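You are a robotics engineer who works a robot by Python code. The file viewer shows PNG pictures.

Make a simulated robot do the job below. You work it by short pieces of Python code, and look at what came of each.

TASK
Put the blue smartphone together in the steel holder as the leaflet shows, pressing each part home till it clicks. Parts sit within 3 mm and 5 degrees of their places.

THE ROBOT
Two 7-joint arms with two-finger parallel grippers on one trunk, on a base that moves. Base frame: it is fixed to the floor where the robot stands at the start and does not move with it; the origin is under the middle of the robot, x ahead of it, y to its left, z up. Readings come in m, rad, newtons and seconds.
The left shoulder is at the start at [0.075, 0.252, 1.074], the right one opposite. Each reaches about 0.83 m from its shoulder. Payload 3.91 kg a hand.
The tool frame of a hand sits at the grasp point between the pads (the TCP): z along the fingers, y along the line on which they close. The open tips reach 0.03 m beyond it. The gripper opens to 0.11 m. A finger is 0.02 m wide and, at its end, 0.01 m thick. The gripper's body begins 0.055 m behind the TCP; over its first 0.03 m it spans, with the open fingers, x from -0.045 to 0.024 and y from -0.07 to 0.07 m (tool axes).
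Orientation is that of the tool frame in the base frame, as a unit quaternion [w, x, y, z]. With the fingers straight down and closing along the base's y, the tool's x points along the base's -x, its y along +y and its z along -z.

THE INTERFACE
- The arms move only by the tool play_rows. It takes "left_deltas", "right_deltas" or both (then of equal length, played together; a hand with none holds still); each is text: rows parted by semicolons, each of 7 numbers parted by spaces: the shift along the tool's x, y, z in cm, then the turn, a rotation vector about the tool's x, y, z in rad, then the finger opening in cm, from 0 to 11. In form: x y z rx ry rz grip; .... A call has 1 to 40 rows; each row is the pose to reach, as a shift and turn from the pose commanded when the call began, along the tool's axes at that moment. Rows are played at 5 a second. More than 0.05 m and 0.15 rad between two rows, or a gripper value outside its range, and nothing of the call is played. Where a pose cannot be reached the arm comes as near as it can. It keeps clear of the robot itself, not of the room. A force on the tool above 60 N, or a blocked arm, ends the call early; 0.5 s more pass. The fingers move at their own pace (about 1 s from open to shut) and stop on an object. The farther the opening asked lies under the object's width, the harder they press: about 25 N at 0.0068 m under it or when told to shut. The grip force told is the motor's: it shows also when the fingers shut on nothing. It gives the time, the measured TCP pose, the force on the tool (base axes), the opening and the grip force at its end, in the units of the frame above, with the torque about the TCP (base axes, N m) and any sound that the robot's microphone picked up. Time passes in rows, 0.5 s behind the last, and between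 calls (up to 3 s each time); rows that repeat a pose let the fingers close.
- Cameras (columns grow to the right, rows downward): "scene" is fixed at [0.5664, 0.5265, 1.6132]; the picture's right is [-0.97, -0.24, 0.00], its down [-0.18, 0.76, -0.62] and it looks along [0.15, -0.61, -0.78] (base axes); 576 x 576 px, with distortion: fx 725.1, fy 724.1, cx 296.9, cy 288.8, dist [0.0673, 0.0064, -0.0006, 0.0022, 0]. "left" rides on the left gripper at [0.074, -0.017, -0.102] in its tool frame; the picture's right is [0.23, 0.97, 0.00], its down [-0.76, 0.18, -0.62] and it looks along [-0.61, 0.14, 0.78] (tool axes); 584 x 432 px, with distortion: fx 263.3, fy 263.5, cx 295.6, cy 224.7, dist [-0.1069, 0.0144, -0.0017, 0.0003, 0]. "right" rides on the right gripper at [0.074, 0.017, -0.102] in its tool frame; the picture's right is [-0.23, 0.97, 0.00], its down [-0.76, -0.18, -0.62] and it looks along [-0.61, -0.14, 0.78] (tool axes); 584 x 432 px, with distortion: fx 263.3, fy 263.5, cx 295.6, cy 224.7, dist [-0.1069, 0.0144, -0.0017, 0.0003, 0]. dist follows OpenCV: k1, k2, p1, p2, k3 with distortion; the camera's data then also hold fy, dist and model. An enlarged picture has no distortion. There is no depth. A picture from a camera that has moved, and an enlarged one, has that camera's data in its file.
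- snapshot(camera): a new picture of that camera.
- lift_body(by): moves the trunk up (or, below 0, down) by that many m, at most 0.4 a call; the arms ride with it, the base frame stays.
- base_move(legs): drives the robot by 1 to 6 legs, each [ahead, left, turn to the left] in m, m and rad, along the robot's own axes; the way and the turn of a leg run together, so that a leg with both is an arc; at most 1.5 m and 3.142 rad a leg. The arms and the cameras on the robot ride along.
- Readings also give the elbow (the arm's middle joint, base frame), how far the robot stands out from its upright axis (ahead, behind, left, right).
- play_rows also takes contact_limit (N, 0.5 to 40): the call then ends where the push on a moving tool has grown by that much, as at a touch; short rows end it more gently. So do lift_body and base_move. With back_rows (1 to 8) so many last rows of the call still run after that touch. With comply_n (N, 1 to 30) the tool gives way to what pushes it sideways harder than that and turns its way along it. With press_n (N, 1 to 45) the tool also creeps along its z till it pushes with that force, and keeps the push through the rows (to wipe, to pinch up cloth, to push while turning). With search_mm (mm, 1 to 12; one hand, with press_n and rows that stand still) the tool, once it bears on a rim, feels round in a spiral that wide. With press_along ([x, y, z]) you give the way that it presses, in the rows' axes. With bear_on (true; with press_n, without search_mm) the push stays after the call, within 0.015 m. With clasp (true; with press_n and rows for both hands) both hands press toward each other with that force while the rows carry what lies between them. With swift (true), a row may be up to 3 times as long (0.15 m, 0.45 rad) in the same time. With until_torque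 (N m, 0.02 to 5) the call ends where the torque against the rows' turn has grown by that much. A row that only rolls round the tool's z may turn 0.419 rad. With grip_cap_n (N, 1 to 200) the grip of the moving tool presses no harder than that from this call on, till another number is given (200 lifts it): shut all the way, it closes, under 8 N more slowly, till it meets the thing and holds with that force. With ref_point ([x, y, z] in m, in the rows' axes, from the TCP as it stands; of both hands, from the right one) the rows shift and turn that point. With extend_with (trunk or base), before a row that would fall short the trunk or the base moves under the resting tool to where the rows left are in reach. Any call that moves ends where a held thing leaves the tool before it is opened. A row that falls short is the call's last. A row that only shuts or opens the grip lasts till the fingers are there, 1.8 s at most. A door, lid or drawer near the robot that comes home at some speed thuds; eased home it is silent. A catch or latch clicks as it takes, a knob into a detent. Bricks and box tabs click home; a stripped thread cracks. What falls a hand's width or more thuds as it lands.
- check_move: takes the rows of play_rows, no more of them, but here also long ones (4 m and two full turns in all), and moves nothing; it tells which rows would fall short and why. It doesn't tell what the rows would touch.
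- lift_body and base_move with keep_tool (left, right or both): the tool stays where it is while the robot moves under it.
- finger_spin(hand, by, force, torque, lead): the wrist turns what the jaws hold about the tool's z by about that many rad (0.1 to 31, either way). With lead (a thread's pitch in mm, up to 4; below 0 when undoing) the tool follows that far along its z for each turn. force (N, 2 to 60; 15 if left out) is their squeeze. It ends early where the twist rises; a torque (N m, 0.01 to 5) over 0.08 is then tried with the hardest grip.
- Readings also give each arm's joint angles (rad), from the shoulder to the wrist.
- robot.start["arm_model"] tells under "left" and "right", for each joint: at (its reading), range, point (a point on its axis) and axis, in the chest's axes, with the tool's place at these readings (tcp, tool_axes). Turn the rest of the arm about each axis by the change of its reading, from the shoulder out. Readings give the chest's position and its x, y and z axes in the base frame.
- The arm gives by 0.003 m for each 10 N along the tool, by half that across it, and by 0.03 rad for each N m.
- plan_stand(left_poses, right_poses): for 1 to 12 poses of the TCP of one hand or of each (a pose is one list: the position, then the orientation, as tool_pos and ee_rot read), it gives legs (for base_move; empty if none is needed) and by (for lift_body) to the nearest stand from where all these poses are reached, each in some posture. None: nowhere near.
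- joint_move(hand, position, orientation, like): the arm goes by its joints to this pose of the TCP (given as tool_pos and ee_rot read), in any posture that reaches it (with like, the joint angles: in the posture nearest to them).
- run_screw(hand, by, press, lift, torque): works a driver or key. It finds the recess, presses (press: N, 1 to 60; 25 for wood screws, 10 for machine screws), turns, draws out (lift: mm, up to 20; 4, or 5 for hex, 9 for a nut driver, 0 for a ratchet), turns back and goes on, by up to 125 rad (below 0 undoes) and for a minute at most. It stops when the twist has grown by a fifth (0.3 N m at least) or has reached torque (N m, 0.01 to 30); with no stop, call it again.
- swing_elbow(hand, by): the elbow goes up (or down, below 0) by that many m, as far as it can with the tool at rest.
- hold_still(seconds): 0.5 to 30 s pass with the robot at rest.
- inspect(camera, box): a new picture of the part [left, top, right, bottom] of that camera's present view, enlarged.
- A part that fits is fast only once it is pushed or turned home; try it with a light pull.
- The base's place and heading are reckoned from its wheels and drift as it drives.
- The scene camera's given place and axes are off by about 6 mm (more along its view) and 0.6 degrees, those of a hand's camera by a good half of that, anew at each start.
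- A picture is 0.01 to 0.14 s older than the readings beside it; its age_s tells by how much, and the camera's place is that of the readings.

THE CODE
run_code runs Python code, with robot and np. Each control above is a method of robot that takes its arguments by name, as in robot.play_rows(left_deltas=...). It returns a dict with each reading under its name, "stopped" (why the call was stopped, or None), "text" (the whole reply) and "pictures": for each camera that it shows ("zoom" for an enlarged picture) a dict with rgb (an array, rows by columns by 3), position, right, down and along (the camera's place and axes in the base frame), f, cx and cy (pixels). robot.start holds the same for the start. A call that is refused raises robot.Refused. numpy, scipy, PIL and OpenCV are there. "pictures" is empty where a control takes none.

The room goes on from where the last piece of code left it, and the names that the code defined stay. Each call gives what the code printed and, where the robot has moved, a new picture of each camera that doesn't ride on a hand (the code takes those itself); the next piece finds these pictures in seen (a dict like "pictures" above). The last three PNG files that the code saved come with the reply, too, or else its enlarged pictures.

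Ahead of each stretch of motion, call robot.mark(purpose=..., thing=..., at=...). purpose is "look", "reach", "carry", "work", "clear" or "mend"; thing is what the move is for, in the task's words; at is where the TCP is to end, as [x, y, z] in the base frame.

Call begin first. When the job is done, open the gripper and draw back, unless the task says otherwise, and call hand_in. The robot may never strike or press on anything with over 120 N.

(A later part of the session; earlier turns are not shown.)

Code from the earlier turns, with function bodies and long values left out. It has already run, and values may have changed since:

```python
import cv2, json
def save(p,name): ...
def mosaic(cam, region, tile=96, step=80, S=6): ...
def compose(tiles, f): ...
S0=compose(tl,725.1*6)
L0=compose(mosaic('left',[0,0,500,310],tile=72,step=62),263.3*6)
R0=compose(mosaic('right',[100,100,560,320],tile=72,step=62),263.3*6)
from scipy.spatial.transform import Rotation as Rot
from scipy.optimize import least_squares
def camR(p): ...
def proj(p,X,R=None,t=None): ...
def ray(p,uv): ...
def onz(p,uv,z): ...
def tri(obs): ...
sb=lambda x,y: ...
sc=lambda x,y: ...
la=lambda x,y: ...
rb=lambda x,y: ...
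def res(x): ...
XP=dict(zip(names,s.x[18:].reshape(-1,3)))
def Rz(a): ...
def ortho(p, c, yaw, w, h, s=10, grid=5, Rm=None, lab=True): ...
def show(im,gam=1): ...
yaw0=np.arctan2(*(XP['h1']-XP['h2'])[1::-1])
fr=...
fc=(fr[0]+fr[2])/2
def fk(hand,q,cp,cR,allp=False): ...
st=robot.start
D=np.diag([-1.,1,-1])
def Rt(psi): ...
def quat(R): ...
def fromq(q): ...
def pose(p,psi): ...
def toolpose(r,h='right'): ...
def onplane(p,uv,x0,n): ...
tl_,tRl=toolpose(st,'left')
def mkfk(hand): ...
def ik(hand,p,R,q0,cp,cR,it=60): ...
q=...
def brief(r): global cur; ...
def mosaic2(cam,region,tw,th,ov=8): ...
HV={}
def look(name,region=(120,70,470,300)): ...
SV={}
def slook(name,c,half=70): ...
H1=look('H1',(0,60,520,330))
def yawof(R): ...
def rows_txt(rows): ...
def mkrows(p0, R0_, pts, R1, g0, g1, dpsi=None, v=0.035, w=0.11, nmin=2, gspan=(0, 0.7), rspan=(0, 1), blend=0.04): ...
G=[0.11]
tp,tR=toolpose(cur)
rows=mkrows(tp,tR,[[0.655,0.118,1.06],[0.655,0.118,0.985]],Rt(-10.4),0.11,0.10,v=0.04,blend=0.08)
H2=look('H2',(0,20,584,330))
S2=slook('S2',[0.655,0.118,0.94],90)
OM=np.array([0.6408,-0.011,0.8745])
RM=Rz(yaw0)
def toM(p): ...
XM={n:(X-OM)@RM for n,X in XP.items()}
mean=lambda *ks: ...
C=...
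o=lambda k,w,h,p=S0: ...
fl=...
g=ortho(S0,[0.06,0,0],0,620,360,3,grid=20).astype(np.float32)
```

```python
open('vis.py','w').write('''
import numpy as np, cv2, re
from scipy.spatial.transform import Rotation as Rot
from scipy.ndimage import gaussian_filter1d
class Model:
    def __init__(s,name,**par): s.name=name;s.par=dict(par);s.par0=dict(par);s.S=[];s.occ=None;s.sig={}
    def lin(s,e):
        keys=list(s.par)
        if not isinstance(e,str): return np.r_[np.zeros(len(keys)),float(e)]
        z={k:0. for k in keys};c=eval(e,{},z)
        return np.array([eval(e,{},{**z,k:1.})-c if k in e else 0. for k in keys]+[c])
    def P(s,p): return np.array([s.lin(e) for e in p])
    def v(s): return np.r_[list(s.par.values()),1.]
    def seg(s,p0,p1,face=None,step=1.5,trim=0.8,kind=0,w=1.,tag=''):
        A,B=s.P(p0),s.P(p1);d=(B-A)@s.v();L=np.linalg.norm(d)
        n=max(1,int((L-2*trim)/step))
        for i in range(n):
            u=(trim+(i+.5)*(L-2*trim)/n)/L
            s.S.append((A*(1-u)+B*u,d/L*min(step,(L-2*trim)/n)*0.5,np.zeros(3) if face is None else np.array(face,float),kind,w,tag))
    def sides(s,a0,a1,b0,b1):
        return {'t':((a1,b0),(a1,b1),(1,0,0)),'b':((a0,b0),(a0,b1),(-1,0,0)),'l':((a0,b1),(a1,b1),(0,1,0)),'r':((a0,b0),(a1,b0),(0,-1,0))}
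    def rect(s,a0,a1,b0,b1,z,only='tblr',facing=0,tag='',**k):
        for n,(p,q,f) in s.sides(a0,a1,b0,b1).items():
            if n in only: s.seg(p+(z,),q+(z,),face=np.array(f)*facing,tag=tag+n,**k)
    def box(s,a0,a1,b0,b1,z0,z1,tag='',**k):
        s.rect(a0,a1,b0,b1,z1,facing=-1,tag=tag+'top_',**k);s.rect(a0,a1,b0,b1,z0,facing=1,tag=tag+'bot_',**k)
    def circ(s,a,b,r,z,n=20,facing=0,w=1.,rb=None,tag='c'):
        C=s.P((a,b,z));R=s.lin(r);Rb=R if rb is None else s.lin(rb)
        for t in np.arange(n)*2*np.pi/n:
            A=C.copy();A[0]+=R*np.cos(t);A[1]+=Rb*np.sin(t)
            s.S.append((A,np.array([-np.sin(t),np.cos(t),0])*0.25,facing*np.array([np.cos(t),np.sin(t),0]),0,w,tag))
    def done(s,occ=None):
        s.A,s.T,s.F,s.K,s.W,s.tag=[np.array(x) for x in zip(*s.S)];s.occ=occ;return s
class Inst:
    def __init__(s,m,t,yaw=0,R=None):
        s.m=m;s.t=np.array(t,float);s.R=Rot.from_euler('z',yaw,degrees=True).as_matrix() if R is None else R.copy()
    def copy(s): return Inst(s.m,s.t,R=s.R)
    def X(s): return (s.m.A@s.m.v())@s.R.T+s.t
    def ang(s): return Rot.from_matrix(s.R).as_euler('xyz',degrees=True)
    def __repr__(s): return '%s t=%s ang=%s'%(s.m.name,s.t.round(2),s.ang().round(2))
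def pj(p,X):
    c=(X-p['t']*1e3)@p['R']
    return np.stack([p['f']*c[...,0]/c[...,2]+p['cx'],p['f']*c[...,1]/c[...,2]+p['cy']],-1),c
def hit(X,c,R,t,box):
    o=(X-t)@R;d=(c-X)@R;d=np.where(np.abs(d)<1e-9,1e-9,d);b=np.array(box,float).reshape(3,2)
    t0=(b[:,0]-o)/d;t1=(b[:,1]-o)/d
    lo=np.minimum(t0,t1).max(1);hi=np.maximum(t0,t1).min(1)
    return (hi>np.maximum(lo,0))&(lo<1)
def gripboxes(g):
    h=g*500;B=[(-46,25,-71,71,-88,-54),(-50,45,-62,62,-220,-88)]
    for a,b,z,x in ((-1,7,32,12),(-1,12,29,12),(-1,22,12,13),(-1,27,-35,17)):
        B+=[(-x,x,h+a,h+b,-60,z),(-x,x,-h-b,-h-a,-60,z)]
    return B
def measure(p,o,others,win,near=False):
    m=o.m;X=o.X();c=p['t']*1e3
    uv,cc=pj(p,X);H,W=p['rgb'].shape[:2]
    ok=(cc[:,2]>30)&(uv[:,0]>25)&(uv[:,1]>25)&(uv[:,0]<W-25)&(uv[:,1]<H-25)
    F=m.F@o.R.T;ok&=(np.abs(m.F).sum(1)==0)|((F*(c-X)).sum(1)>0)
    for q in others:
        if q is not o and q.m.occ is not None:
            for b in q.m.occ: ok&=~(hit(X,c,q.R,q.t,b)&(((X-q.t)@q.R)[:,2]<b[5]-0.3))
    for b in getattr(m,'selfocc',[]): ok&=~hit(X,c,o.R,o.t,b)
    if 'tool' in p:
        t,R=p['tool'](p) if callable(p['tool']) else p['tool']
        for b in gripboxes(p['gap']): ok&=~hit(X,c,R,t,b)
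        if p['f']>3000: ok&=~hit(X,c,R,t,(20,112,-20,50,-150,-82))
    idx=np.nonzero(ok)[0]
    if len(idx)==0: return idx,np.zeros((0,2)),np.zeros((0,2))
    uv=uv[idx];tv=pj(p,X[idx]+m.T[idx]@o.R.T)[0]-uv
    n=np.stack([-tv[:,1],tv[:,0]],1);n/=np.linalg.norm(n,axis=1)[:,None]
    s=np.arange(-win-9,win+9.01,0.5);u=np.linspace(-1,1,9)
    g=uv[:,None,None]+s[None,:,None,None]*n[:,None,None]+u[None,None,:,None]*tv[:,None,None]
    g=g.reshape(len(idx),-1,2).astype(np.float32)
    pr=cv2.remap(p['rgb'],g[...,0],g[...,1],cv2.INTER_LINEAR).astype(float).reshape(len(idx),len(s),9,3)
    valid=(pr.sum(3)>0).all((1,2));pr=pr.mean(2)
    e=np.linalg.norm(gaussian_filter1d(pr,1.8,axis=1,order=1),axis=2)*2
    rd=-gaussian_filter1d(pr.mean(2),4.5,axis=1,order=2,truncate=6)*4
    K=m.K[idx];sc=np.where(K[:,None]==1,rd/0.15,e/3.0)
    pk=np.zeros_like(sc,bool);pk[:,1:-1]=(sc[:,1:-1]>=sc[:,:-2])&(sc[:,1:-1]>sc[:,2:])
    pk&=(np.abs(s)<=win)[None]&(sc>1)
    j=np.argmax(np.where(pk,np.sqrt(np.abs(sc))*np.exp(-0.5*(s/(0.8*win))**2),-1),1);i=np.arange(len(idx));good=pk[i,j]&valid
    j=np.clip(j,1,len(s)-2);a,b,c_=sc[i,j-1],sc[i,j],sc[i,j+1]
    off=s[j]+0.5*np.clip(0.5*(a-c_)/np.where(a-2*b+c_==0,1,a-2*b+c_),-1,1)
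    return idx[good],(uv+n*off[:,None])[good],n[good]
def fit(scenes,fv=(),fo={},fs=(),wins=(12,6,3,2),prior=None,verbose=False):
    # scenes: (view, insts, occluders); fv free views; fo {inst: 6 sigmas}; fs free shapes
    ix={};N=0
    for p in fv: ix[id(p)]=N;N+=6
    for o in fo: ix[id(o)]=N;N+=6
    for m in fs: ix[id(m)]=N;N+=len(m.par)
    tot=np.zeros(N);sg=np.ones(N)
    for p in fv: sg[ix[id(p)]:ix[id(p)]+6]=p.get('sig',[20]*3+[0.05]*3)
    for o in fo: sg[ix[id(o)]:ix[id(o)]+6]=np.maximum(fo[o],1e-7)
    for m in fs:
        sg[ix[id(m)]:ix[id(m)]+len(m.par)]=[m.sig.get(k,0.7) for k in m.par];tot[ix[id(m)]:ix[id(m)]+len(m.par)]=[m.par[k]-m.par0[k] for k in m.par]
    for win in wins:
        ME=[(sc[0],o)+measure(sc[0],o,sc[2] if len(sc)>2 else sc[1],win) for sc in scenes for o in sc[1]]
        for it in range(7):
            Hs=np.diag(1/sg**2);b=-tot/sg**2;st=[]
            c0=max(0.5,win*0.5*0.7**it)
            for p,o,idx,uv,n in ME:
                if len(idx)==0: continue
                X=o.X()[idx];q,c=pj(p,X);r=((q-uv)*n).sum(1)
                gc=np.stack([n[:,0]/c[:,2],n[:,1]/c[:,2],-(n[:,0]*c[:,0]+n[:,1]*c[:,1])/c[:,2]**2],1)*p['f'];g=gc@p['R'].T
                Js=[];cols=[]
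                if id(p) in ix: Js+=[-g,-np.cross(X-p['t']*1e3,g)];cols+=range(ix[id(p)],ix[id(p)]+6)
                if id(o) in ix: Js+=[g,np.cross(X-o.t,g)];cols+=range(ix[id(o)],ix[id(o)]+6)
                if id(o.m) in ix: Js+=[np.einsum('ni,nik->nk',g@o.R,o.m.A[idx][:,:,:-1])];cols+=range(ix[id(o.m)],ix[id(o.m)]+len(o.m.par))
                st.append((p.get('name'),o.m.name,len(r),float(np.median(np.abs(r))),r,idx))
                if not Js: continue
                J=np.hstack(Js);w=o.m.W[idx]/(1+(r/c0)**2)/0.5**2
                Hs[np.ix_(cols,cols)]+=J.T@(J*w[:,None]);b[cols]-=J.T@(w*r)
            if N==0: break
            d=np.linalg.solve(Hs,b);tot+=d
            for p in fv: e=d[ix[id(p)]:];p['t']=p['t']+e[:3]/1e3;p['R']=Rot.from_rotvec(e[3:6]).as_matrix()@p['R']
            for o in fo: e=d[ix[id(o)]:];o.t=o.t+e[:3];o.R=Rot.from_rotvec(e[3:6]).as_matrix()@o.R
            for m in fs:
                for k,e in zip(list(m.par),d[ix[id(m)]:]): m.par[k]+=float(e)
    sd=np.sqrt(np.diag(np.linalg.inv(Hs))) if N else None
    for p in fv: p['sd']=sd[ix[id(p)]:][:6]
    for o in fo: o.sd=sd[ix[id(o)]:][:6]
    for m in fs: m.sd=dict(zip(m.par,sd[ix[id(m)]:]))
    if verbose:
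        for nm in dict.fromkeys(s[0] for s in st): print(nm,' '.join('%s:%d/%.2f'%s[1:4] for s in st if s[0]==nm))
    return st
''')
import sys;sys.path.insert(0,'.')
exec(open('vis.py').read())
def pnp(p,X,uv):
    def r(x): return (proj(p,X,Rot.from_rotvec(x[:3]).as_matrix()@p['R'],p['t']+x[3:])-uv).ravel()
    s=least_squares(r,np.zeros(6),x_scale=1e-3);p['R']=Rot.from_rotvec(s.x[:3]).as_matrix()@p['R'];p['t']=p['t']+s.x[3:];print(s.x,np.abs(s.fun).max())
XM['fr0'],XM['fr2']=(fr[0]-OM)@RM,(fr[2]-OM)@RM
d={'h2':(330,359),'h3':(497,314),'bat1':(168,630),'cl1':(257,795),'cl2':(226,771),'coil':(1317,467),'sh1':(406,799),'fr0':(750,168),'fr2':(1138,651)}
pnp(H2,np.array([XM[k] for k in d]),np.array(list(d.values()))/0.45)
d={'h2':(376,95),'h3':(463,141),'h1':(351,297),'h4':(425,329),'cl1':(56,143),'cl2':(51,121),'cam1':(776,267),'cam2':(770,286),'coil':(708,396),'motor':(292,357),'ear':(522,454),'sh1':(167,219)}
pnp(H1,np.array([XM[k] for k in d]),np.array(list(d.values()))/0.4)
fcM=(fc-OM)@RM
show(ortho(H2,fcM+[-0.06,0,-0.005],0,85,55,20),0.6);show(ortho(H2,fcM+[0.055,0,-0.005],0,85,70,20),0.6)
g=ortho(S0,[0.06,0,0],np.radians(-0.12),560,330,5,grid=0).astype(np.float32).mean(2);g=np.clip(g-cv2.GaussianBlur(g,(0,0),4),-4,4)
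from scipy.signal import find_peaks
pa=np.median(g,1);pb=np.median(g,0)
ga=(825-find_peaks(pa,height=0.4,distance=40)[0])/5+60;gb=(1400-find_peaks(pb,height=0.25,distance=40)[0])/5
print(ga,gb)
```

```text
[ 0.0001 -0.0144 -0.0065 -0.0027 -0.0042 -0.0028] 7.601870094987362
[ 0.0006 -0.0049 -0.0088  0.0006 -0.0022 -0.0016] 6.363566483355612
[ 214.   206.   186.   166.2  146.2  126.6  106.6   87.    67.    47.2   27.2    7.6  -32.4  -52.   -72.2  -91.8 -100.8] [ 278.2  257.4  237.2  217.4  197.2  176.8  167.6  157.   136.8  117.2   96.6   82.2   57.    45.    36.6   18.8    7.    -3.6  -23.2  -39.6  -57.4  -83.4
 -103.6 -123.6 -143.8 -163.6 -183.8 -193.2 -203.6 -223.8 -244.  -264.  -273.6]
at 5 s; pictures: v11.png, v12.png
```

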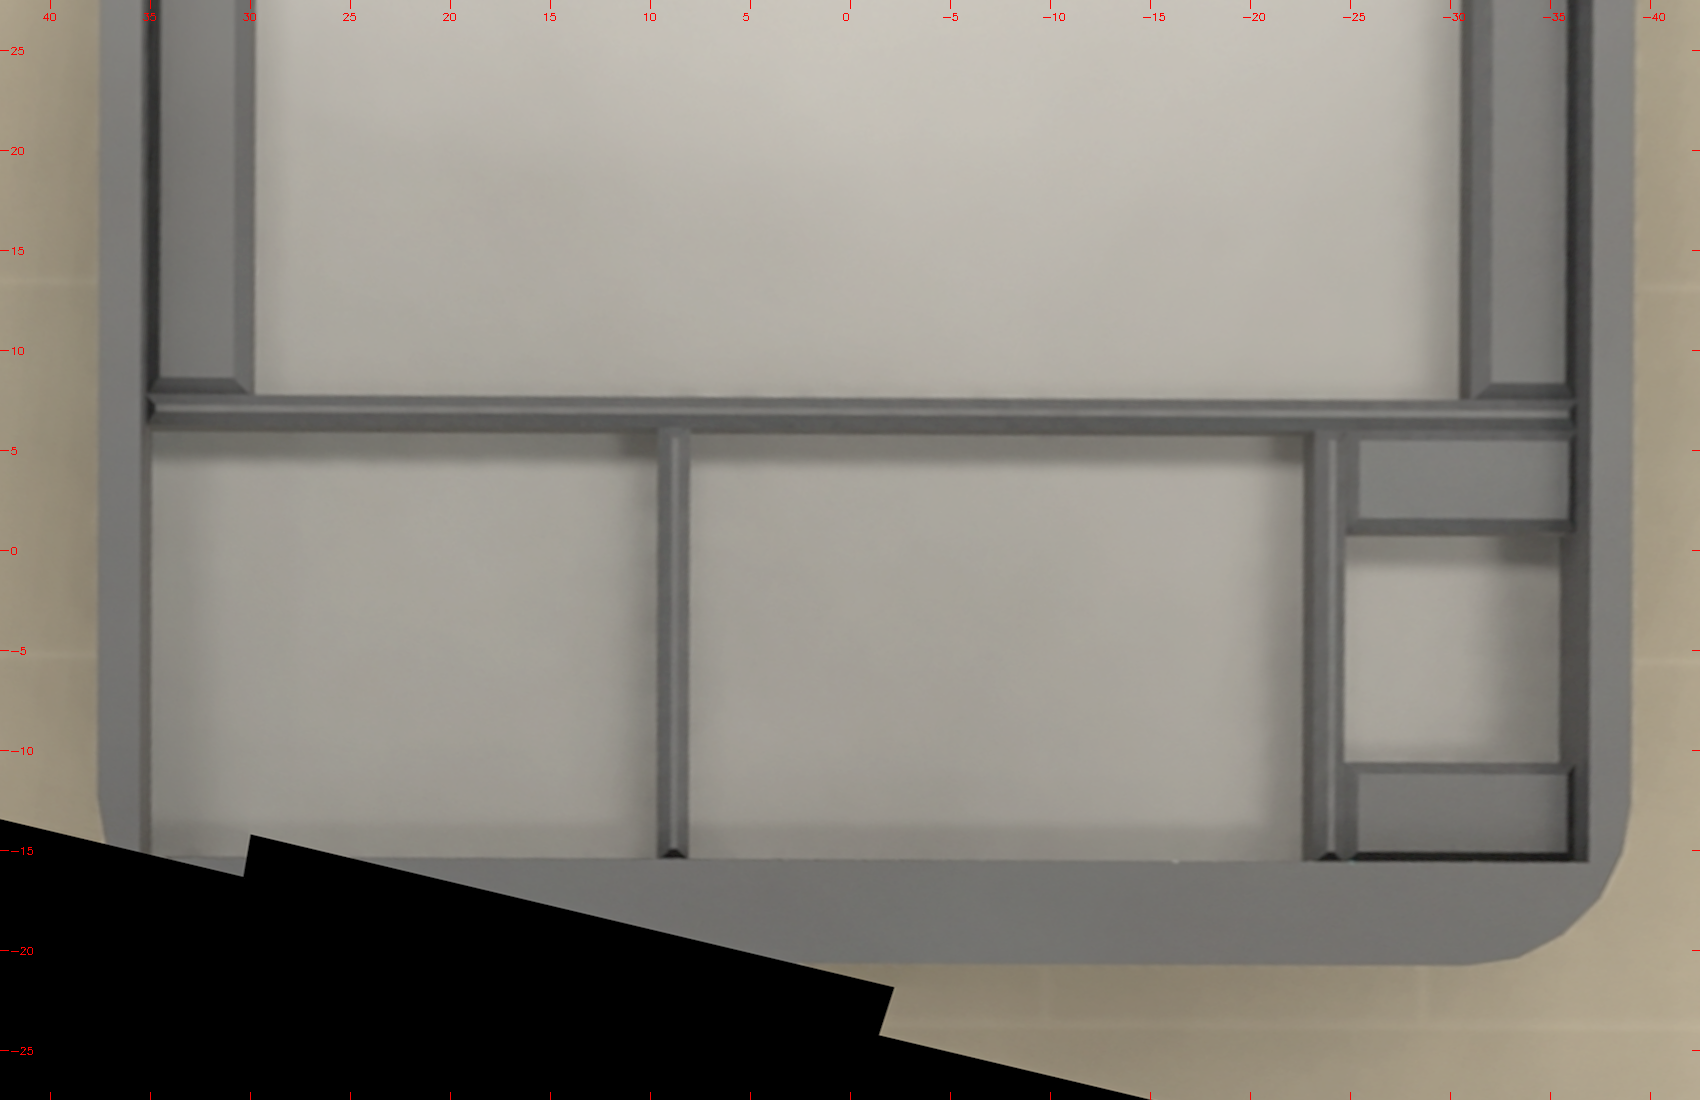

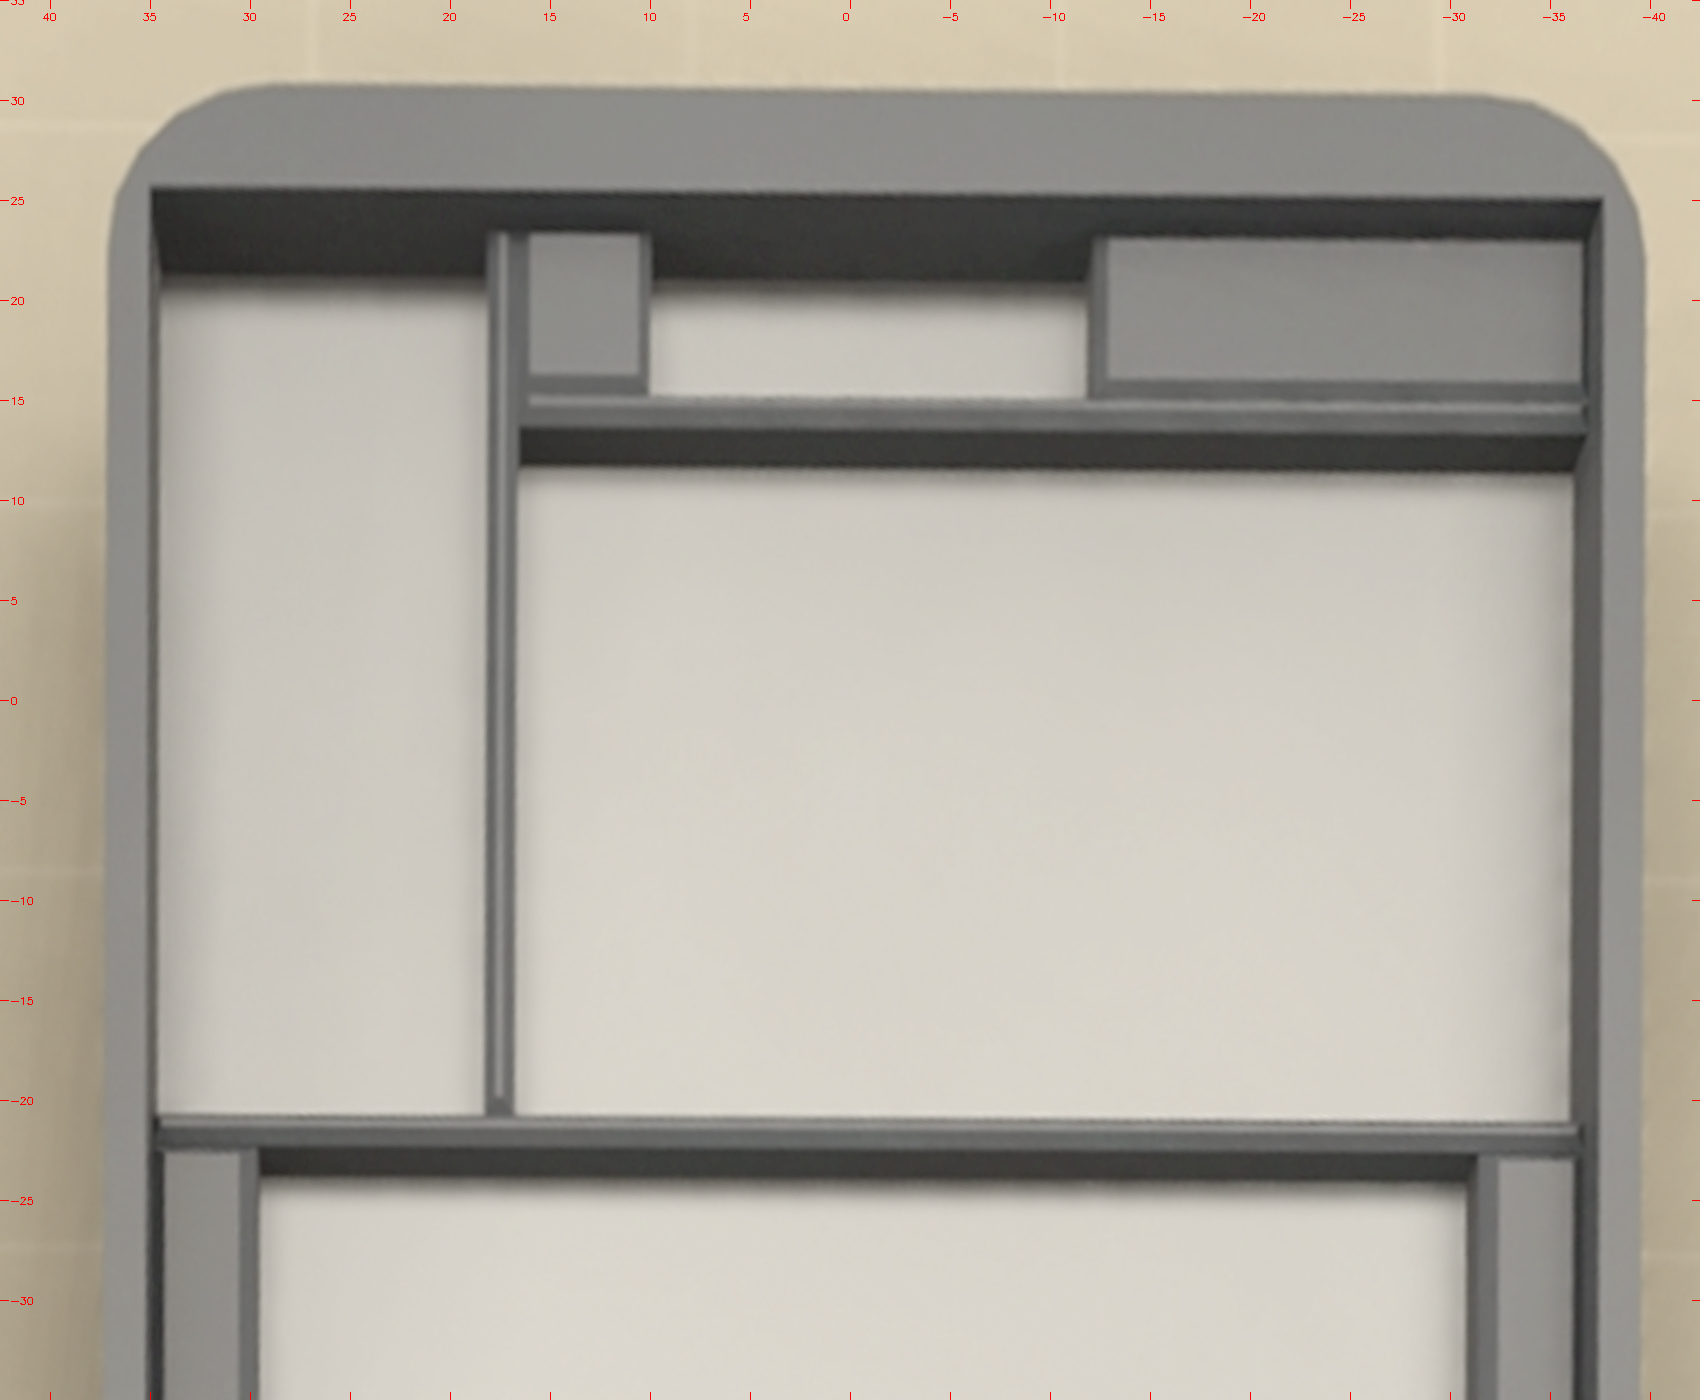

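```python
MD={}
A_=np.linspace(206,-91.8,16);B_=np.linspace(257.3,-264,27)
m=Model('grid',**{'a%d_'%i:v for i,v in enumerate(A_)},**{'b%d_'%i:v for i,v in enumerate(B_)})
for i in range(16):
    for j in range(26): m.seg(('a%d_'%i,B_[j],0),('a%d_'%i,B_[j+1],0),step=7,trim=2,kind=1,w=1.5)
for j in range(27):
    for i in range(15): m.seg((A_[i],'b%d_'%j,0),(A_[i+1],'b%d_'%j,0),step=7,trim=2,kind=1,w=1.5)
m.sig={k:0.15 for k in m.par};MD['grid']=m.done()
def boxm(name,ha,hb,t,**k):
    m=Model(name,ha=ha,hb=hb,th=t,**k);m.box('-ha','ha','-hb','hb','-th',0,trim=1.2);return m
m=boxm('mb',16.55,26.2,0.8,o0=-1.0,o1=9.0,o2=-20.5,o3=-10.5,oz=0.8,c0=-2.7,c1=11.1,c2=-22.4,c3=0.5,cz=0.75)
m.rect('o0','o1','o2','o3','oz',tag='o');m.rect('c0','c1','c2','c3','cz',facing=-1,tag='c');MD['mb']=m.done([(-18,18,-28,28,-12,1)])
m=boxm('sub',10.55,15.15,0.8);m.selfocc=[(-11,-3,2,11.5,0.3,2.8)];MD['sub']=m.done([(-12,12,-17,17,-2,2)])
m=boxm('spk',10.45,12.15,4.4,o0=-8.5,o1=1.5,o2=-6.5,o3=8.7,oz=0.1,p0=5.3,p1=8.9,p2=-11.1,p3=-7.9,p4=-6.6,p5=-3.4)
m.rect('o0','o1','o2','o3','oz');m.rect('p0','p1','p2','p3','oz',trim=0.5,step=1);m.rect('p0','p1','p4','p5','oz',trim=0.5,step=1);MD['spk']=m.done([(-12,12,-14,14,-5,0)])
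m=boxm('ear',3.55,10.35,3.9,oa=1.5,ob=6.05,oz=0.1);m.rect('-oa','oa','-ob','ob','oz',trim=0.5,step=1);MD['ear']=m.done([(-5,5,-12,12,-16,0)])
m=Model('mot',r=5.4,ri=3.0,th=3.6,oz=0.1);m.circ(0,0,'ri','oz');m.circ(0,0,'r',0,n=28);m.circ(0,0,'r','-th',facing=1);MD['mot']=m.done([(-6,6,-6,6,-15,0)])
m=boxm('cam',21.3,7.6,6.0,l1=12.7,l2=-1.3,r1=6.03,r2=4.8,r3=5.03,r4=4.0,lz=0.3,o0=-19.3,o1=-13.2,ob=4.8,oz=0.05)
for a,r_ in (('l1','r1'),('l1','r2'),('l2','r3'),('l2','r4')): m.circ(a,0,r_,'lz')
m.rect('o0','o1','-ob','ob','oz');MD['cam']=m.done([(-23,23,-9,9,-7,0)])
m=Model('sh',ha=16.55,hb=26.2,g0=10.5,g1=14.7,gb=22.2,o0=-10.4,o1=5.6,ob=15.1,oz=0.05,th=2.6)
m.rect('-ha','ha','-hb','hb',0,facing=-1);m.rect('-ha','ha','-hb','hb','-th',only='lr',facing=1);m.rect('g0','g1','-gb','gb','oz');m.rect('o0','o1','-ob','ob','oz');MD['sh']=m.done([(-18,18,-28,28,-14,0)])
m=Model('coil',ha=20.05,hb=17.5,t1=39.1,t2=-11.7,t3=0.4,t0=33.3,ra=18.9,rb=16.55,ia=8.3,ib=7.2,tz=0.0)
m.rect('-ha','ha','-hb','hb',0,only='blr');m.seg(('ha',1,0),('ha',17,0));m.rect('ha','t1','t2','t3','tz',only='tlr',facing=-1);m.seg(('t0','t2','tz'),('t0','t3','tz'));m.circ(0,0,'ra',0,rb='rb',n=60);m.circ(0,0,'ia',0,rb='ib',n=30);MD['coil']=m.done([(-22,22,-19,19,-14,0),(20,41,-13,2,-3,0)])
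m=Model('flex',ha=53.7,hb=6.05,s=47.8,l=2.8,th=0.4);m.rect('-ha','ha','-hb','hb',0,facing=-1);m.rect(-45,45,'-hb','hb','-th',only='lr',facing=1);m.rect('-s','s','-hb','hb',0,only='tb',step=1);MD['flex']=m.done([(-55,55,-8,8,-13,0)])
m=boxm('bat',41.6,29.7,3.7,s0=33.5,s1=40.7,sb=29.05,oz=0.05,o0=-35.6,o1=-23.7,o2=-6.2,o3=25.2);m.rect('s0','s1','-sb','sb','oz',only='blr');m.rect('o0','o1','o2','o3','oz');MD['bat']=m.done([(-43,43,-31,31,-15,0)])
m=Model('cover',ha=82.3,hb=38.8,th=5.0,l1=67.3,l2=53.1,lb=26.8,r1=6.2,r2=5.0,r3=5.2,r4=4.2,lz=0.5)
m.box('-ha','ha','-hb','hb','-th',0,trim=12,step=3)
for a,r_ in (('l1','r1'),('l1','r2'),('l2','r3'),('l2','r4')): m.circ(a,'lb',r_,'lz')
MD['cover']=m.done([(-84,84,-41,41,-16,0)])
m=Model('hold',ha=70.8,hb=23.8,pa=95,pb=52,pz=-14.3);m.rect('-ha','ha','-hb','hb',0,step=4,trim=3,w=0.3);MD['hold']=m.done([(-97,97,-54,54,-23,-14),(-71,71,-24,24,-20,0),(80,90,-20,20,-20,5),(-90,-80,-20,20,-20,5)]+[(a-5,a+5,b-4,b+4,-20,5) for a in(-52,52) for b in(-41,41)])
m=Model('frame',ia=75.8,ib=35.3,ha=80.8,hb=37.5,fz=-5.1,sz=-2.9,tz=-2.1,ch=0.55,bt=31.0,bb=-52.9,bw=30.1,mt=66.4,ml=17.9,ew=10.9,sl=9.1,sr=-21.9,vt=-59.3,vb=-71,rw=1.4,th=7.0)
m.rect('-ia','ia','-ib','ib',0,step=3,tag='in');m.box('-ha','ha','-hb','hb','-th',0,trim=10,step=3)
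PK={'bat':('bb','bt','-bw','bw',''),'cam':('bt+rw','ia','ml+rw','ib','tl'),'mb':('bt+rw','mt','-ib','ml','r'),'ear':('mt+rw','ia','-ew','ew','t'),'spk':('-ia','bb-rw','sl+rw','ib','bl'),'sub':('-ia','bb-rw','sr','sl','b'),'mot':('vb','vt','-ib','sr-rw','r')}
for k,(a0,a1,b0,b1,wl) in PK.items():
    m.rect(a0,a1,b0,b1,'fz',facing=-1,trim=3.3,step=2.5,tag=k+'_f',w=0.7)
    m.rect(a0,a1,b0,b1,'sz',only=''.join(c for c in 'tblr' if c not in wl),facing=1,trim=3.3,step=2.5,tag=k+'_s',w=0.7)
MD['frame']=m.done([(-82,82,-39,39,-21,0)])
I={k:Inst(MD[k],C[k][0]*1e3,C[k][1]) for k in C}
def nudge(k,a,b): I[k].t=I[k].t+I[k].R@[a,b,0]
nudge('mb',-0.2,-0.2);nudge('sub',-0.2,-0.1);nudge('spk',0.9,0);nudge('ear',0,0.15);nudge('cam',0.3,0.1);nudge('sh',0.3,-0.45);nudge('flex',-0.3,-0.6);nudge('bat',-0.35,-0.3)
I['spk'].R=Rz(np.radians(18.7))
I['grid']=Inst(MD['grid'],[0,0.126,0],-0.12);I['frame']=Inst(MD['frame'],fcM*1e3,-0.15);I['hold']=Inst(MD['hold'],mean('h1','h2','h3','h4')*1e3,-0.12);I['cover']=Inst(MD['cover'],XM['cl1']*1e3-[67.3,26.8,0.5],-0.12)
# nominal mounts
MR=np.mean([tR_.T@p['R0'] for p,tR_ in ((R0,toolpose(st)[1]),(H1,H1['tR']),(H2,H2['tR']))],0);u,_,vt=np.linalg.svd(MR);MNT={'R':u@vt,'t':np.array([72.,17,-99])}
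def toolM(p):
    R=p['R']@MNT['R'].T;return p['t']*1e3-R@MNT['t'],R
for p in (R0,H1,H2): p['tool']=toolM
R0['gap']=L0['gap']=0.11;L0['tool']=((tl_-OM)@RM*1e3,RM.T@tRl)
for p,n in ((S0,'S0'),(L0,'L0'),(R0,'R0')): p['name']=n
def draw(p,insts,sc=1,crop=None):
    im=p['rgb'].copy();U=[]
    for o in insts:
        F=o.m.F@o.R.T;X=o.X();ok=(np.abs(o.m.F).sum(1)==0)|((F*(p['t']*1e3-X)).sum(1)>0);U.append(pj(p,X[ok])[0])
    U=np.vstack(U);x0=y0=0
    if crop is not None:
        x0,y0=np.maximum(U.min(0)-crop,0).astype(int);x1,y1=(U.max(0)+crop).astype(int);im=im[y0:y1,x0:x1]
    im=cv2.resize(im,None,fx=sc,fy=sc,interpolation=cv2.INTER_CUBIC if sc>1 else cv2.INTER_AREA)
    for q in U:
        if np.abs(q).max()<1e4: cv2.circle(im,tuple(int(round(v)) for v in ((q-[x0,y0]+0.5)*sc-0.5)*16),20,(255,0,255),-1,cv2.LINE_AA,4)
    return im
ALL=list(I.values());V=[S0,L0,R0,H1,H2]
FL=[3,3,3,1e-7,1e-7,0.03]
parts=[o for k,o in I.items() if k!='grid']
fit([(p,parts,ALL) for p in V[:3]],fo={o:FL for o in parts},wins=(6,3),verbose=True)
fit([(p,ALL) for p in V[3:]],fv=V[3:],wins=(10,6,3),verbose=True)
fit([(p,ALL) for p in V],fv=V,fo={o:FL for o in parts},fs=list(MD.values()),wins=(5,3,3,2),verbose=True)
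for k,o in I.items(): print(o,{a:round(b,2) for a,b in o.m.par.items()})
```

```text
Traceback (most recent call last):
  File "code16", line 26, in <module>
    m=Model('flex',ha=53.7,hb=6.05,s=47.8,l=2.8,th=0.4);m.rect('-ha','ha','-hb','hb',0,facing=-1);m.rect(-45,45,'-hb','hb','-th',only='lr',facing=1);m.rect('-s','s','-hb','hb',0,only='tb',step=1);MD['flex']=m.done([(-55,55,-8,8,-13,0)])
TypeError: Model.__init__() got multiple values for argument 's'
at 5 s; pictures: none, as the robot has not moved
```

```python
m=Model('flex',ha=53.7,hb=6.05,sa=47.8,th=0.4);m.rect('-ha','ha','-hb','hb',0,facing=-1);m.rect(-45,45,'-hb','hb','-th',only='lr',facing=1);m.rect('-sa','sa','-hb','hb',0,only='tb',step=1);MD['flex']=m.done([(-55,55,-8,8,-13,0)])
m=boxm('bat',41.6,29.7,3.7,s0=33.5,s1=40.7,sb=29.05,oz=0.05,o0=-35.6,o1=-23.7,o2=-6.2,o3=25.2);m.rect('s0','s1','-sb','sb','oz',only='blr');m.rect('o0','o1','o2','o3','oz');MD['bat']=m.done([(-43,43,-31,31,-15,0)])
m=Model('cover',ha=82.3,hb=38.8,th=5.0,l1=67.3,l2=53.1,lb=26.8,r1=6.2,r2=5.0,r3=5.2,r4=4.2,lz=0.5)
m.box('-ha','ha','-hb','hb','-th',0,trim=12,step=3)
for a,r_ in (('l1','r1'),('l1','r2'),('l2','r3'),('l2','r4')): m.circ(a,'lb',r_,'lz')
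MD['cover']=m.done([(-84,84,-41,41,-16,0)])
m=Model('hold',ha=70.8,hb=23.8,pa=95,pb=52,pz=-14.3);m.rect('-ha','ha','-hb','hb',0,step=4,trim=3,w=0.3);MD['hold']=m.done([(-97,97,-54,54,-23,-14),(-71,71,-24,24,-20,0),(80,90,-20,20,-20,5),(-90,-80,-20,20,-20,5)]+[(a-5,a+5,b-4,b+4,-20,5) for a in(-52,52) for b in(-41,41)])
m=Model('frame',ia=75.8,ib=35.3,ha=80.8,hb=37.5,fz=-5.1,sz=-2.9,tz=-2.1,ch=0.55,bt=31.0,bb=-52.9,bw=30.1,mt=66.4,ml=17.9,ew=10.9,sl=9.1,sr=-21.9,vt=-59.3,vb=-71,rw=1.4,th=7.0)
m.rect('-ia','ia','-ib','ib',0,step=3,tag='in');m.box('-ha','ha','-hb','hb','-th',0,trim=10,step=3)
PK={'bat':('bb','bt','-bw','bw',''),'cam':('bt+rw','ia','ml+rw','ib','tl'),'mb':('bt+rw','mt','-ib','ml','r'),'ear':('mt+rw','ia','-ew','ew','t'),'spk':('-ia','bb-rw','sl+rw','ib','bl'),'sub':('-ia','bb-rw','sr','sl','b'),'mot':('vb','vt','-ib','sr-rw','r')}
for k,(a0,a1,b0,b1,wl) in PK.items():
    m.rect(a0,a1,b0,b1,'fz',facing=-1,trim=3.3,step=2.5,tag=k+'_f',w=0.7)
    m.rect(a0,a1,b0,b1,'sz',only=''.join(c for c in 'tblr' if c not in wl),facing=1,trim=3.3,step=2.5,tag=k+'_s',w=0.7)
MD['frame']=m.done([(-82,82,-39,39,-21,0)])
I={k:Inst(MD[k],C[k][0]*1e3,C[k][1]) for k in C}
def nudge(k,a,b): I[k].t=I[k].t+I[k].R@[a,b,0]
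nudge('mb',-0.2,-0.2);nudge('sub',-0.2,-0.1);nudge('spk',0.9,0);nudge('ear',0,0.15);nudge('cam',0.3,0.1);nudge('sh',0.3,-0.45);nudge('flex',-0.3,-0.6);nudge('bat',-0.35,-0.3)
I['spk'].R=Rz(np.radians(18.7))
I['grid']=Inst(MD['grid'],[0,0.126,0],-0.12);I['frame']=Inst(MD['frame'],fcM*1e3,-0.15);I['hold']=Inst(MD['hold'],mean('h1','h2','h3','h4')*1e3,-0.12);I['cover']=Inst(MD['cover'],XM['cl1']*1e3-[67.3,26.8,0.5],-0.12)
MR=np.mean([tR_.T@p['R0'] for p,tR_ in ((R0,toolpose(st)[1]),(H1,H1['tR']),(H2,H2['tR']))],0);u,_,vt=np.linalg.svd(MR);MNT={'R':u@vt,'t':np.array([72.,17,-103])}
def toolM(p):
    R=p['R']@MNT['R'].T;return p['t']*1e3-R@MNT['t'],R
for p in (R0,H1,H2): p['tool']=toolM
R0['gap']=L0['gap']=0.11;L0['tool']=((tl_-OM)@RM*1e3,RM.T@tRl)
for p,n in ((S0,'S0'),(L0,'L0'),(R0,'R0')): p['name']=n
def draw(p,insts,sc=1,crop=None):
    im=p['rgb'].copy();U=[]
    for o in insts:
        F=o.m.F@o.R.T;X=o.X();ok=(np.abs(o.m.F).sum(1)==0)|((F*(p['t']*1e3-X)).sum(1)>0);U.append(pj(p,X[ok])[0])
    U=np.vstack(U);x0=y0=0
    if crop is not None:
        x0,y0=np.maximum(U.min(0)-crop,0).astype(int);x1,y1=(U.max(0)+crop).astype(int);im=im[y0:y1,x0:x1]
    im=cv2.resize(im,None,fx=sc,fy=sc,interpolation=cv2.INTER_CUBIC if sc>1 else cv2.INTER_AREA)
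    for q in U:
        if np.abs(q).max()<1e4: cv2.circle(im,tuple(int(round(v)) for v in ((q-[x0,y0]+0.5)*sc-0.5)*16),20,(255,0,255),-1,cv2.LINE_AA,4)
    return im
ALL=list(I.values());V=[S0,L0,R0,H1,H2]
FL=[3,3,3,1e-7,1e-7,0.03]
parts=[o for k,o in I.items() if k!='grid']
_=fit([(p,parts,ALL) for p in V[:3]],fo={o:FL for o in parts},wins=(6,3),verbose=True)
_=fit([(p,ALL) for p in V[3:]],fv=V[3:],wins=(10,6,3),verbose=True)
_=fit([(p,ALL) for p in V],fv=V,fo={o:FL for o in parts},fs=list(MD.values()),wins=(5,3,3,2),verbose=True)
for k,o in I.items(): print(o,{a:round(float(b),2) for a,b in o.m.par.items()})
show(draw(H2,ALL,0.45))
```

```text
S0 mb:148/0.31 sub:54/0.10 spk:96/0.50 ear:56/0.47 mot:58/0.10 cam:163/0.30 coil:194/0.16 sh:189/0.28 bat:275/0.47 flex:155/0.22 frame:459/0.63 hold:86/0.52 cover:206/0.50
L0 mb:112/0.60 sub:49/0.12 spk:17/0.06 ear:41/0.27 cam:164/0.38 coil:196/0.26 sh:189/0.18 bat:275/0.37 flex:155/0.26 frame:344/0.51 hold:61/0.54 cover:145/0.35
R0 cam:162/0.43 sh:189/0.15 bat:275/0.72 flex:102/0.37 frame:18/0.57 hold:86/0.44 cover:206/0.72
H1 mb:91/0.46 spk:96/0.48 mot:38/1.95 cam:164/0.49 coil:196/0.32 sh:189/0.14 bat:188/0.39 flex:155/0.12 grid:667/0.71 frame:444/0.56 hold:86/1.15 cover:116/0.40
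H2 cam:36/0.30 coil:72/0.55 sh:122/0.22 bat:246/1.10 grid:235/0.94 frame:500/0.54 hold:53/1.04 cover:142/0.56
S0 mb:146/0.06 sub:54/0.05 spk:96/0.09 ear:56/0.03 mot:58/0.07 cam:162/0.09 coil:194/0.19 sh:189/0.10 bat:275/0.19 flex:155/0.07 grid:895/0.12 frame:457/0.14 hold:86/0.15 cover:205/0.10
L0 mb:148/0.07 sub:53/0.05 spk:53/0.13 ear:20/0.08 cam:164/0.13 coil:196/0.11 sh:189/0.06 bat:275/0.14 flex:155/0.08 grid:644/0.10 frame:327/0.15 hold:65/0.18 cover:153/0.07
R0 cam:164/0.08 sh:189/0.11 bat:275/0.20 flex:102/0.08 grid:451/0.12 frame:25/0.08 hold:86/0.55 cover:206/0.13
H1 mb:91/0.10 spk:96/0.14 mot:55/0.14 cam:164/0.16 coil:196/0.17 sh:189/0.10 bat:188/0.14 flex:155/0.07 grid:672/0.11 frame:445/0.14 hold:86/0.28 cover:116/0.12
H2 cam:36/0.11 coil:72/0.21 sh:122/0.08 bat:246/0.16 grid:351/0.13 frame:514/0.10 hold:48/0.32 cover:142/0.12
mb t=[156.21 224.26  11.12] ang=[ 0.   -0.   89.84] {'ha': 16.72, 'hb': 26.24, 'th': -0.0, 'o0': -0.54, 'o1': 9.58, 'o2': -20.1, 'o3': -10.0, 'oz': 1.26, 'c0': -2.24, 'c1': 11.42, 'c2': -21.77, 'c3': 0.5, 'cz': 1.42}
sub t=[190.38 134.39   0.71] ang=[ -0.    -0.   127.66] {'ha': 10.54, 'hb': 15.26, 'th': 0.84}
spk t=[ 192.95 -142.6     4.32] ang=[-0.   -0.   18.79] {'ha': 10.42, 'hb': 12.48, 'th': 3.78, 'o0': -8.8, 'o1': 1.3, 'o2': -6.08, 'o3': 9.23, 'oz': 0.54, 'p0': 5.25, 'p1': 8.89, 'p2': -10.61, 'p3': -7.41, 'p4': -6.12, 'p5': -2.93}
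ear t=[156.01 108.9   14.07] ang=[-0.    0.    0.14] {'ha': 3.66, 'hb': 10.67, 'th': 3.82, 'oa': 1.57, 'ob': 6.08, 'oz': 0.45}
mot t=[155.52 -61.36  13.81] ang=[-0. -0.  0.] {'r': 5.41, 'ri': 3.01, 'th': 3.95, 'oz': 0.07}
cam t=[-83.87 221.34   4.52] ang=[   0.      0.   -169.85] {'ha': 21.49, 'hb': 7.99, 'th': 4.04, 'l1': 12.78, 'l2': -1.25, 'r1': 6.08, 'r2': 4.78, 'r3': 5.08, 'r4': 3.97, 'lz': 0.78, 'o0': -19.39, 'o1': -13.2, 'ob': 4.84, 'oz': 0.69}
coil t=[ 20.85 219.57  12.22] ang=[ 0.   -0.   -0.02] {'ha': 20.19, 'hb': 17.6, 't1': 38.9, 't2': -11.64, 't3': 0.44, 't0': 33.41, 'ra': 18.99, 'rb': 16.59, 'ia': 8.34, 'ib': 7.23, 'tz': -0.07}
sh t=[  65.19 -111.3    12.86] ang=[-0.   -0.   -0.11] {'ha': 16.74, 'hb': 26.26, 'g0': 10.44, 'g1': 14.68, 'gb': 22.15, 'o0': -10.49, 'o1': 5.59, 'ob': 15.05, 'oz': 0.25, 'th': 2.65}
bat t=[ -39.94 -111.18   13.79] ang=[-0.    0.   89.86] {'ha': 41.48, 'hb': 29.84, 'th': 3.7, 's0': 34.11, 's1': 40.7, 'sb': 29.06, 'oz': 0.36, 'o0': -35.16, 'o1': -23.25, 'o2': -6.12, 'o3': 25.32}
flex t=[ 155.33 -159.73   12.14] ang=[ 0.    0.   89.87] {'ha': 53.57, 'hb': 6.05, 'sa': 47.81, 'th': 0.17}
grid t=[0.   0.13 0.  ] ang=[ 0.    0.   -0.12] {'a0_': 206.02, 'a1_': 185.99, 'a2_': 166.36, 'a3_': 146.33, 'a4_': 126.67, 'a5_': 106.63, 'a6_': 87.01, 'a7_': 66.98, 'a8_': 47.36, 'a9_': 27.29, 'a10_': 7.68, 'a11_': -12.38, 'a12_': -32.43, 'a13_': -52.06, 'a14_': -72.11, 'a15_': -91.75, 'b0_': 257.41, 'b1_': 237.13, 'b2_': 217.31, 'b3_': 197.13, 'b4_': 177.0, 'b5_': 157.12, 'b6_': 136.87, 'b7_': 117.08, 'b8_': 96.79, 'b9_': 76.95, 'b10_': 56.8, 'b11_': 36.68, 'b12_': 16.74, 'b13_': -3.5, 'b14_': -23.26, 'b15_': -43.54, 'b16_': -63.43, 'b17_': -83.56, 'b18_': -103.64, 'b19_': -123.58, 'b20_': -143.84, 'b21_': -163.61, 'b22_': -183.88, 'b23_': -203.77, 'b24_':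 -223.91, 'b25_': -243.99, 'b26_': -263.93}
frame t=[ -6.54 128.58  18.11] ang=[-0.   -0.   -0.12] {'ia': 76.12, 'ib': 35.55, 'ha': 81.2, 'hb': 37.63, 'fz': -5.55, 'sz': -2.73, 'tz': -2.1, 'ch': 0.55, 'bt': 31.02, 'bb': -53.13, 'bw': 30.37, 'mt': 66.64, 'ml': 17.52, 'ew': 11.0, 'sl': 8.5, 'sr': -22.55, 'vt': -59.7, 'vb': -71.17, 'rw': 1.54, 'th': 8.29}
hold t=[ 0.41 -0.93 21.45] ang=[-0.    0.   -0.11] {'ha': 70.84, 'hb': 23.51, 'pa': 95.0, 'pb': 52.0, 'pz': -14.3}
cover t=[  -4.05 -217.78   14.79] ang=[-0.   -0.   -0.11] {'ha': 82.66, 'hb': 39.02, 'th': 4.97, 'l1': 67.17, 'l2': 53.13, 'lb': 27.37, 'r1': 6.09, 'r2': 4.77, 'r3': 5.09, 'r4': 3.96, 'lz': 0.97}
at 5 s; pictures: v13.png
```

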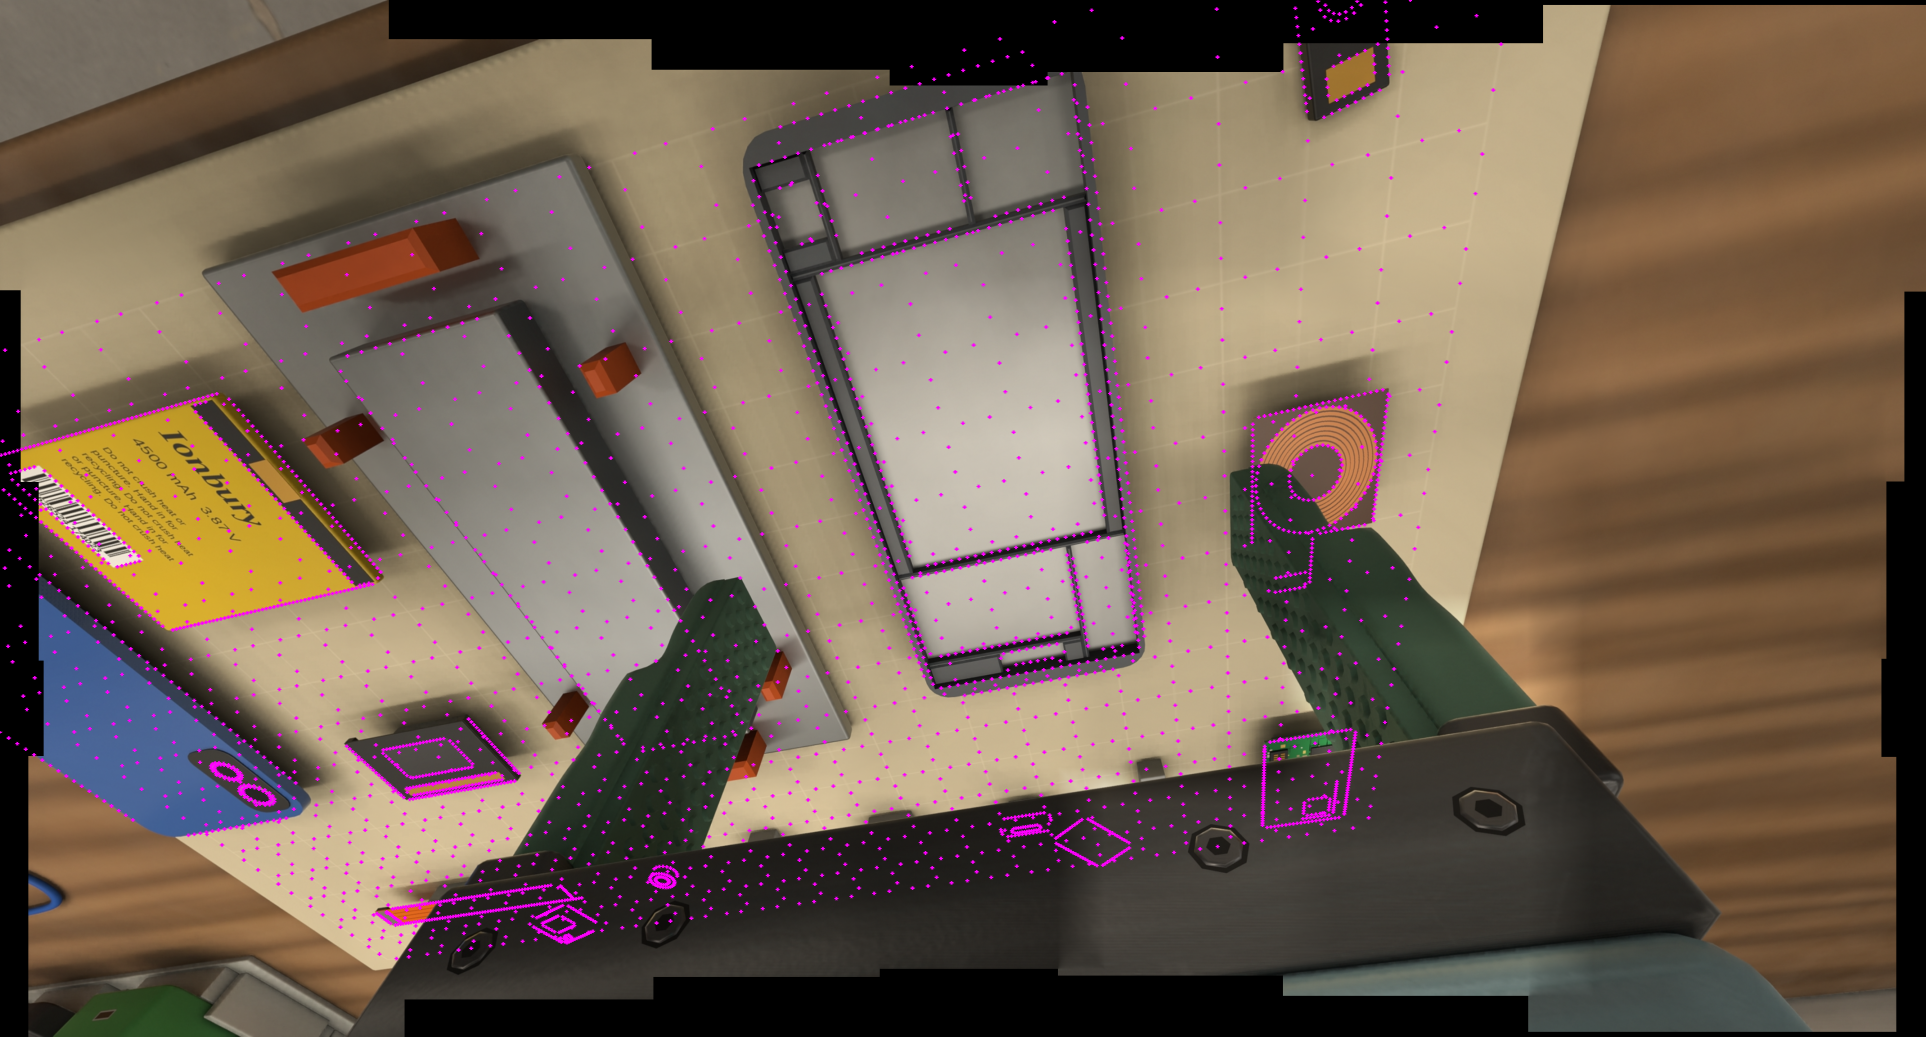

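```python
def fingmodel(g,w=9.6,e=0.):
    m=Model('fing',w=w,e=e)
    for sg in (1,-1):
        y='%f*(%f+e)'%(sg,g*500)
        m.seg(('-w',y,30),('w',y,30),trim=2,step=1,tag='tip%d'%sg);m.seg(('-w',y,30),('-w',y,-20),trim=2,step=1,tag='far%d'%sg,w=0.5)
        m.seg(('w',y,30),('w',y+'+%f'%(3.5*sg),30),trim=0.8,step=0.3,tag='fr%d'%sg)
    return m.done()
for p in (R0,H1,H2):
    t,R=toolM(p);print(p['name'],'vision',t,Rot.from_matrix(R@D).as_euler('xyz',degrees=True),'\n   read',(p['tp']-OM)@RM*1e3,Rot.from_matrix(RM.T@p['tR']@D).as_euler('xyz',degrees=True),'\n   camread',(p['t0']-OM)@RM*1e3-RM.T@p['R0']@MNT['R'].T@MNT['t'],Rot.from_matrix(RM.T@p['R0']@MNT['R'].T@D).as_euler('xyz',degrees=True))
    q={k:p[k] for k in ('rgb','f','cx','cy','name')};q['R']=MNT['R'].copy();q['t']=np.array([0.0723,0.018,-0.0995])
    o=Inst(fingmodel(p['gap']),[0,0,0]);o.m.sig={'e':1e-4};q['sig']=[5,5,5,0.01,0.01,0.01]
    s_=fit([(q,[o])],fv=[q],fs=[o.m],wins=(15,8,4,2),verbose=True)
    print(q['t']*1e3,np.degrees(Rot.from_matrix(q['R']@MNT['R'].T).as_rotvec()),o.m.par,q['sd'])
show(draw(q,[o],1.2,60),0.6)
hc=I['hold'].t/1e3
show(np.vstack([np.hstack([ortho(p,hc+[a/1e3,b/1e3,0.004],np.radians(-0.12),24,24,16,grid=2) for a,b in ((-52,41),(-52,-41),(52,41),(-85,15),(85,15))]) for p in (S0,H1,H2,R0)]))
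```

```text
Traceback (most recent call last):
  File "code18", line 10, in <module>
    t,R=toolM(p);print(p['name'],'vision',t,Rot.from_matrix(R@D).as_euler('xyz',degrees=True),'\n   read',(p['tp']-OM)@RM*1e3,Rot.from_matrix(RM.T@p['tR']@D).as_euler('xyz',degrees=True),'\n   camread',(p['t0']-OM)@RM*1e3-RM.T@p['R0']@MNT['R'].T@MNT['t'],Rot.from_matrix(RM.T@p['R0']@MNT['R'].T@D).as_euler('xyz',degrees=True))
                                                                                                           ~^^^^^^
KeyError: 'tp'
at 5 s; pictures: none, as the robot has not moved
```

```python
R0['tp'],R0['tR']=toolpose(st)
eul=lambda R:Rot.from_matrix(R@D).as_euler('xyz',degrees=True)
for p in (R0,H1,H2):
    t,R=toolM(p);print(p['name'],'vision',t,eul(R),'\n   read',(p['tp']-OM)@RM*1e3,eul(RM.T@p['tR']),'\n   camread',(p['t0']-OM)@RM*1e3-RM.T@p['R0']@MNT['R'].T@MNT['t'],eul(RM.T@p['R0']@MNT['R'].T))
    q={k:p[k] for k in ('rgb','f','cx','cy','name')};q['R']=MNT['R'].copy();q['t']=np.array([0.0723,0.018,-0.0995])
    o=Inst(fingmodel(p['gap']),[0,0,0]);o.m.sig={'e':1e-4};q['sig']=[5,5,5,0.01,0.01,0.01]
    s_=fit([(q,[o])],fv=[q],fs=[o.m],wins=(15,8,4,2),verbose=True)
    print(q['t']*1e3,np.degrees(Rot.from_matrix(q['R']@MNT['R'].T).as_rotvec()),o.m.par,q['sd'])
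show(draw(q,[o],1.2,60),0.6)
hc=I['hold'].t/1e3
show(np.vstack([np.hstack([ortho(p,hc+[a/1e3,b/1e3,0.004],np.radians(-0.12),24,24,16,grid=2) for a,b in ((-52,41),(-52,-41),(52,41),(-85,15),(85,15))]) for p in (S0,H1,H2,R0)]))
```

```text
R0 vision [-202.2547 -128.972   343.1251] [-0.1322 -0.4682 10.407 ] 
   read [-199.7456 -126.1769  345.4   ] [ 0.1147 -0.1145 10.3235] 
   camread [-200.6911 -125.3741  345.304 ] [-0.0094 -0.0804 10.3411]
R0 fing:30/0.46
[  71.8915   16.6711 -100.0733] [-0.3571  0.2333 -0.3677] {'w': 9.634399056817138, 'e': -2.5123628301172307e-10} [0.2564 0.2094 0.2047 0.0011 0.0023 0.0008]
H1 vision [-200.394   222.5933  343.5672] [-0.1172 -0.5191 45.0275] 
   read [-200.8886  226.6551  347.    ] [ 0.1094 -0.0343 45.2419] 
   camread [-200.281   226.736   346.3347] [ 0.1741 -0.1476 45.3458]
H1 fing:81/0.09
[ 72.9593  17.3029 -95.7433] [ 0.1095 -0.3568 -0.1735] {'w': 11.214183625876924, 'e': -3.531805115895286e-09} [0.4255 0.5779 0.3709 0.0032 0.0039 0.0016]
H2 vision [ -9.3218 127.7163 106.028 ] [-0.3033 -0.5806 -0.0633] 
   read [ -7.1109 130.7759 110.9   ] [-0.1041 -0.1242  0.3399] 
   camread [ -8.5481 132.5462 109.2703] [-0.0446 -0.0454  0.2181]
H2 fing:42/0.28
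[ 72.912   18.4666 -97.1893] [ 0.4304 -0.624  -0.0288] {'w': 9.720870325028091, 'e': 1.400521807037844e-09} [0.25   0.1733 0.1712 0.0009 0.0022 0.0006]
at 5 s; pictures: v14.png, v15.png
```

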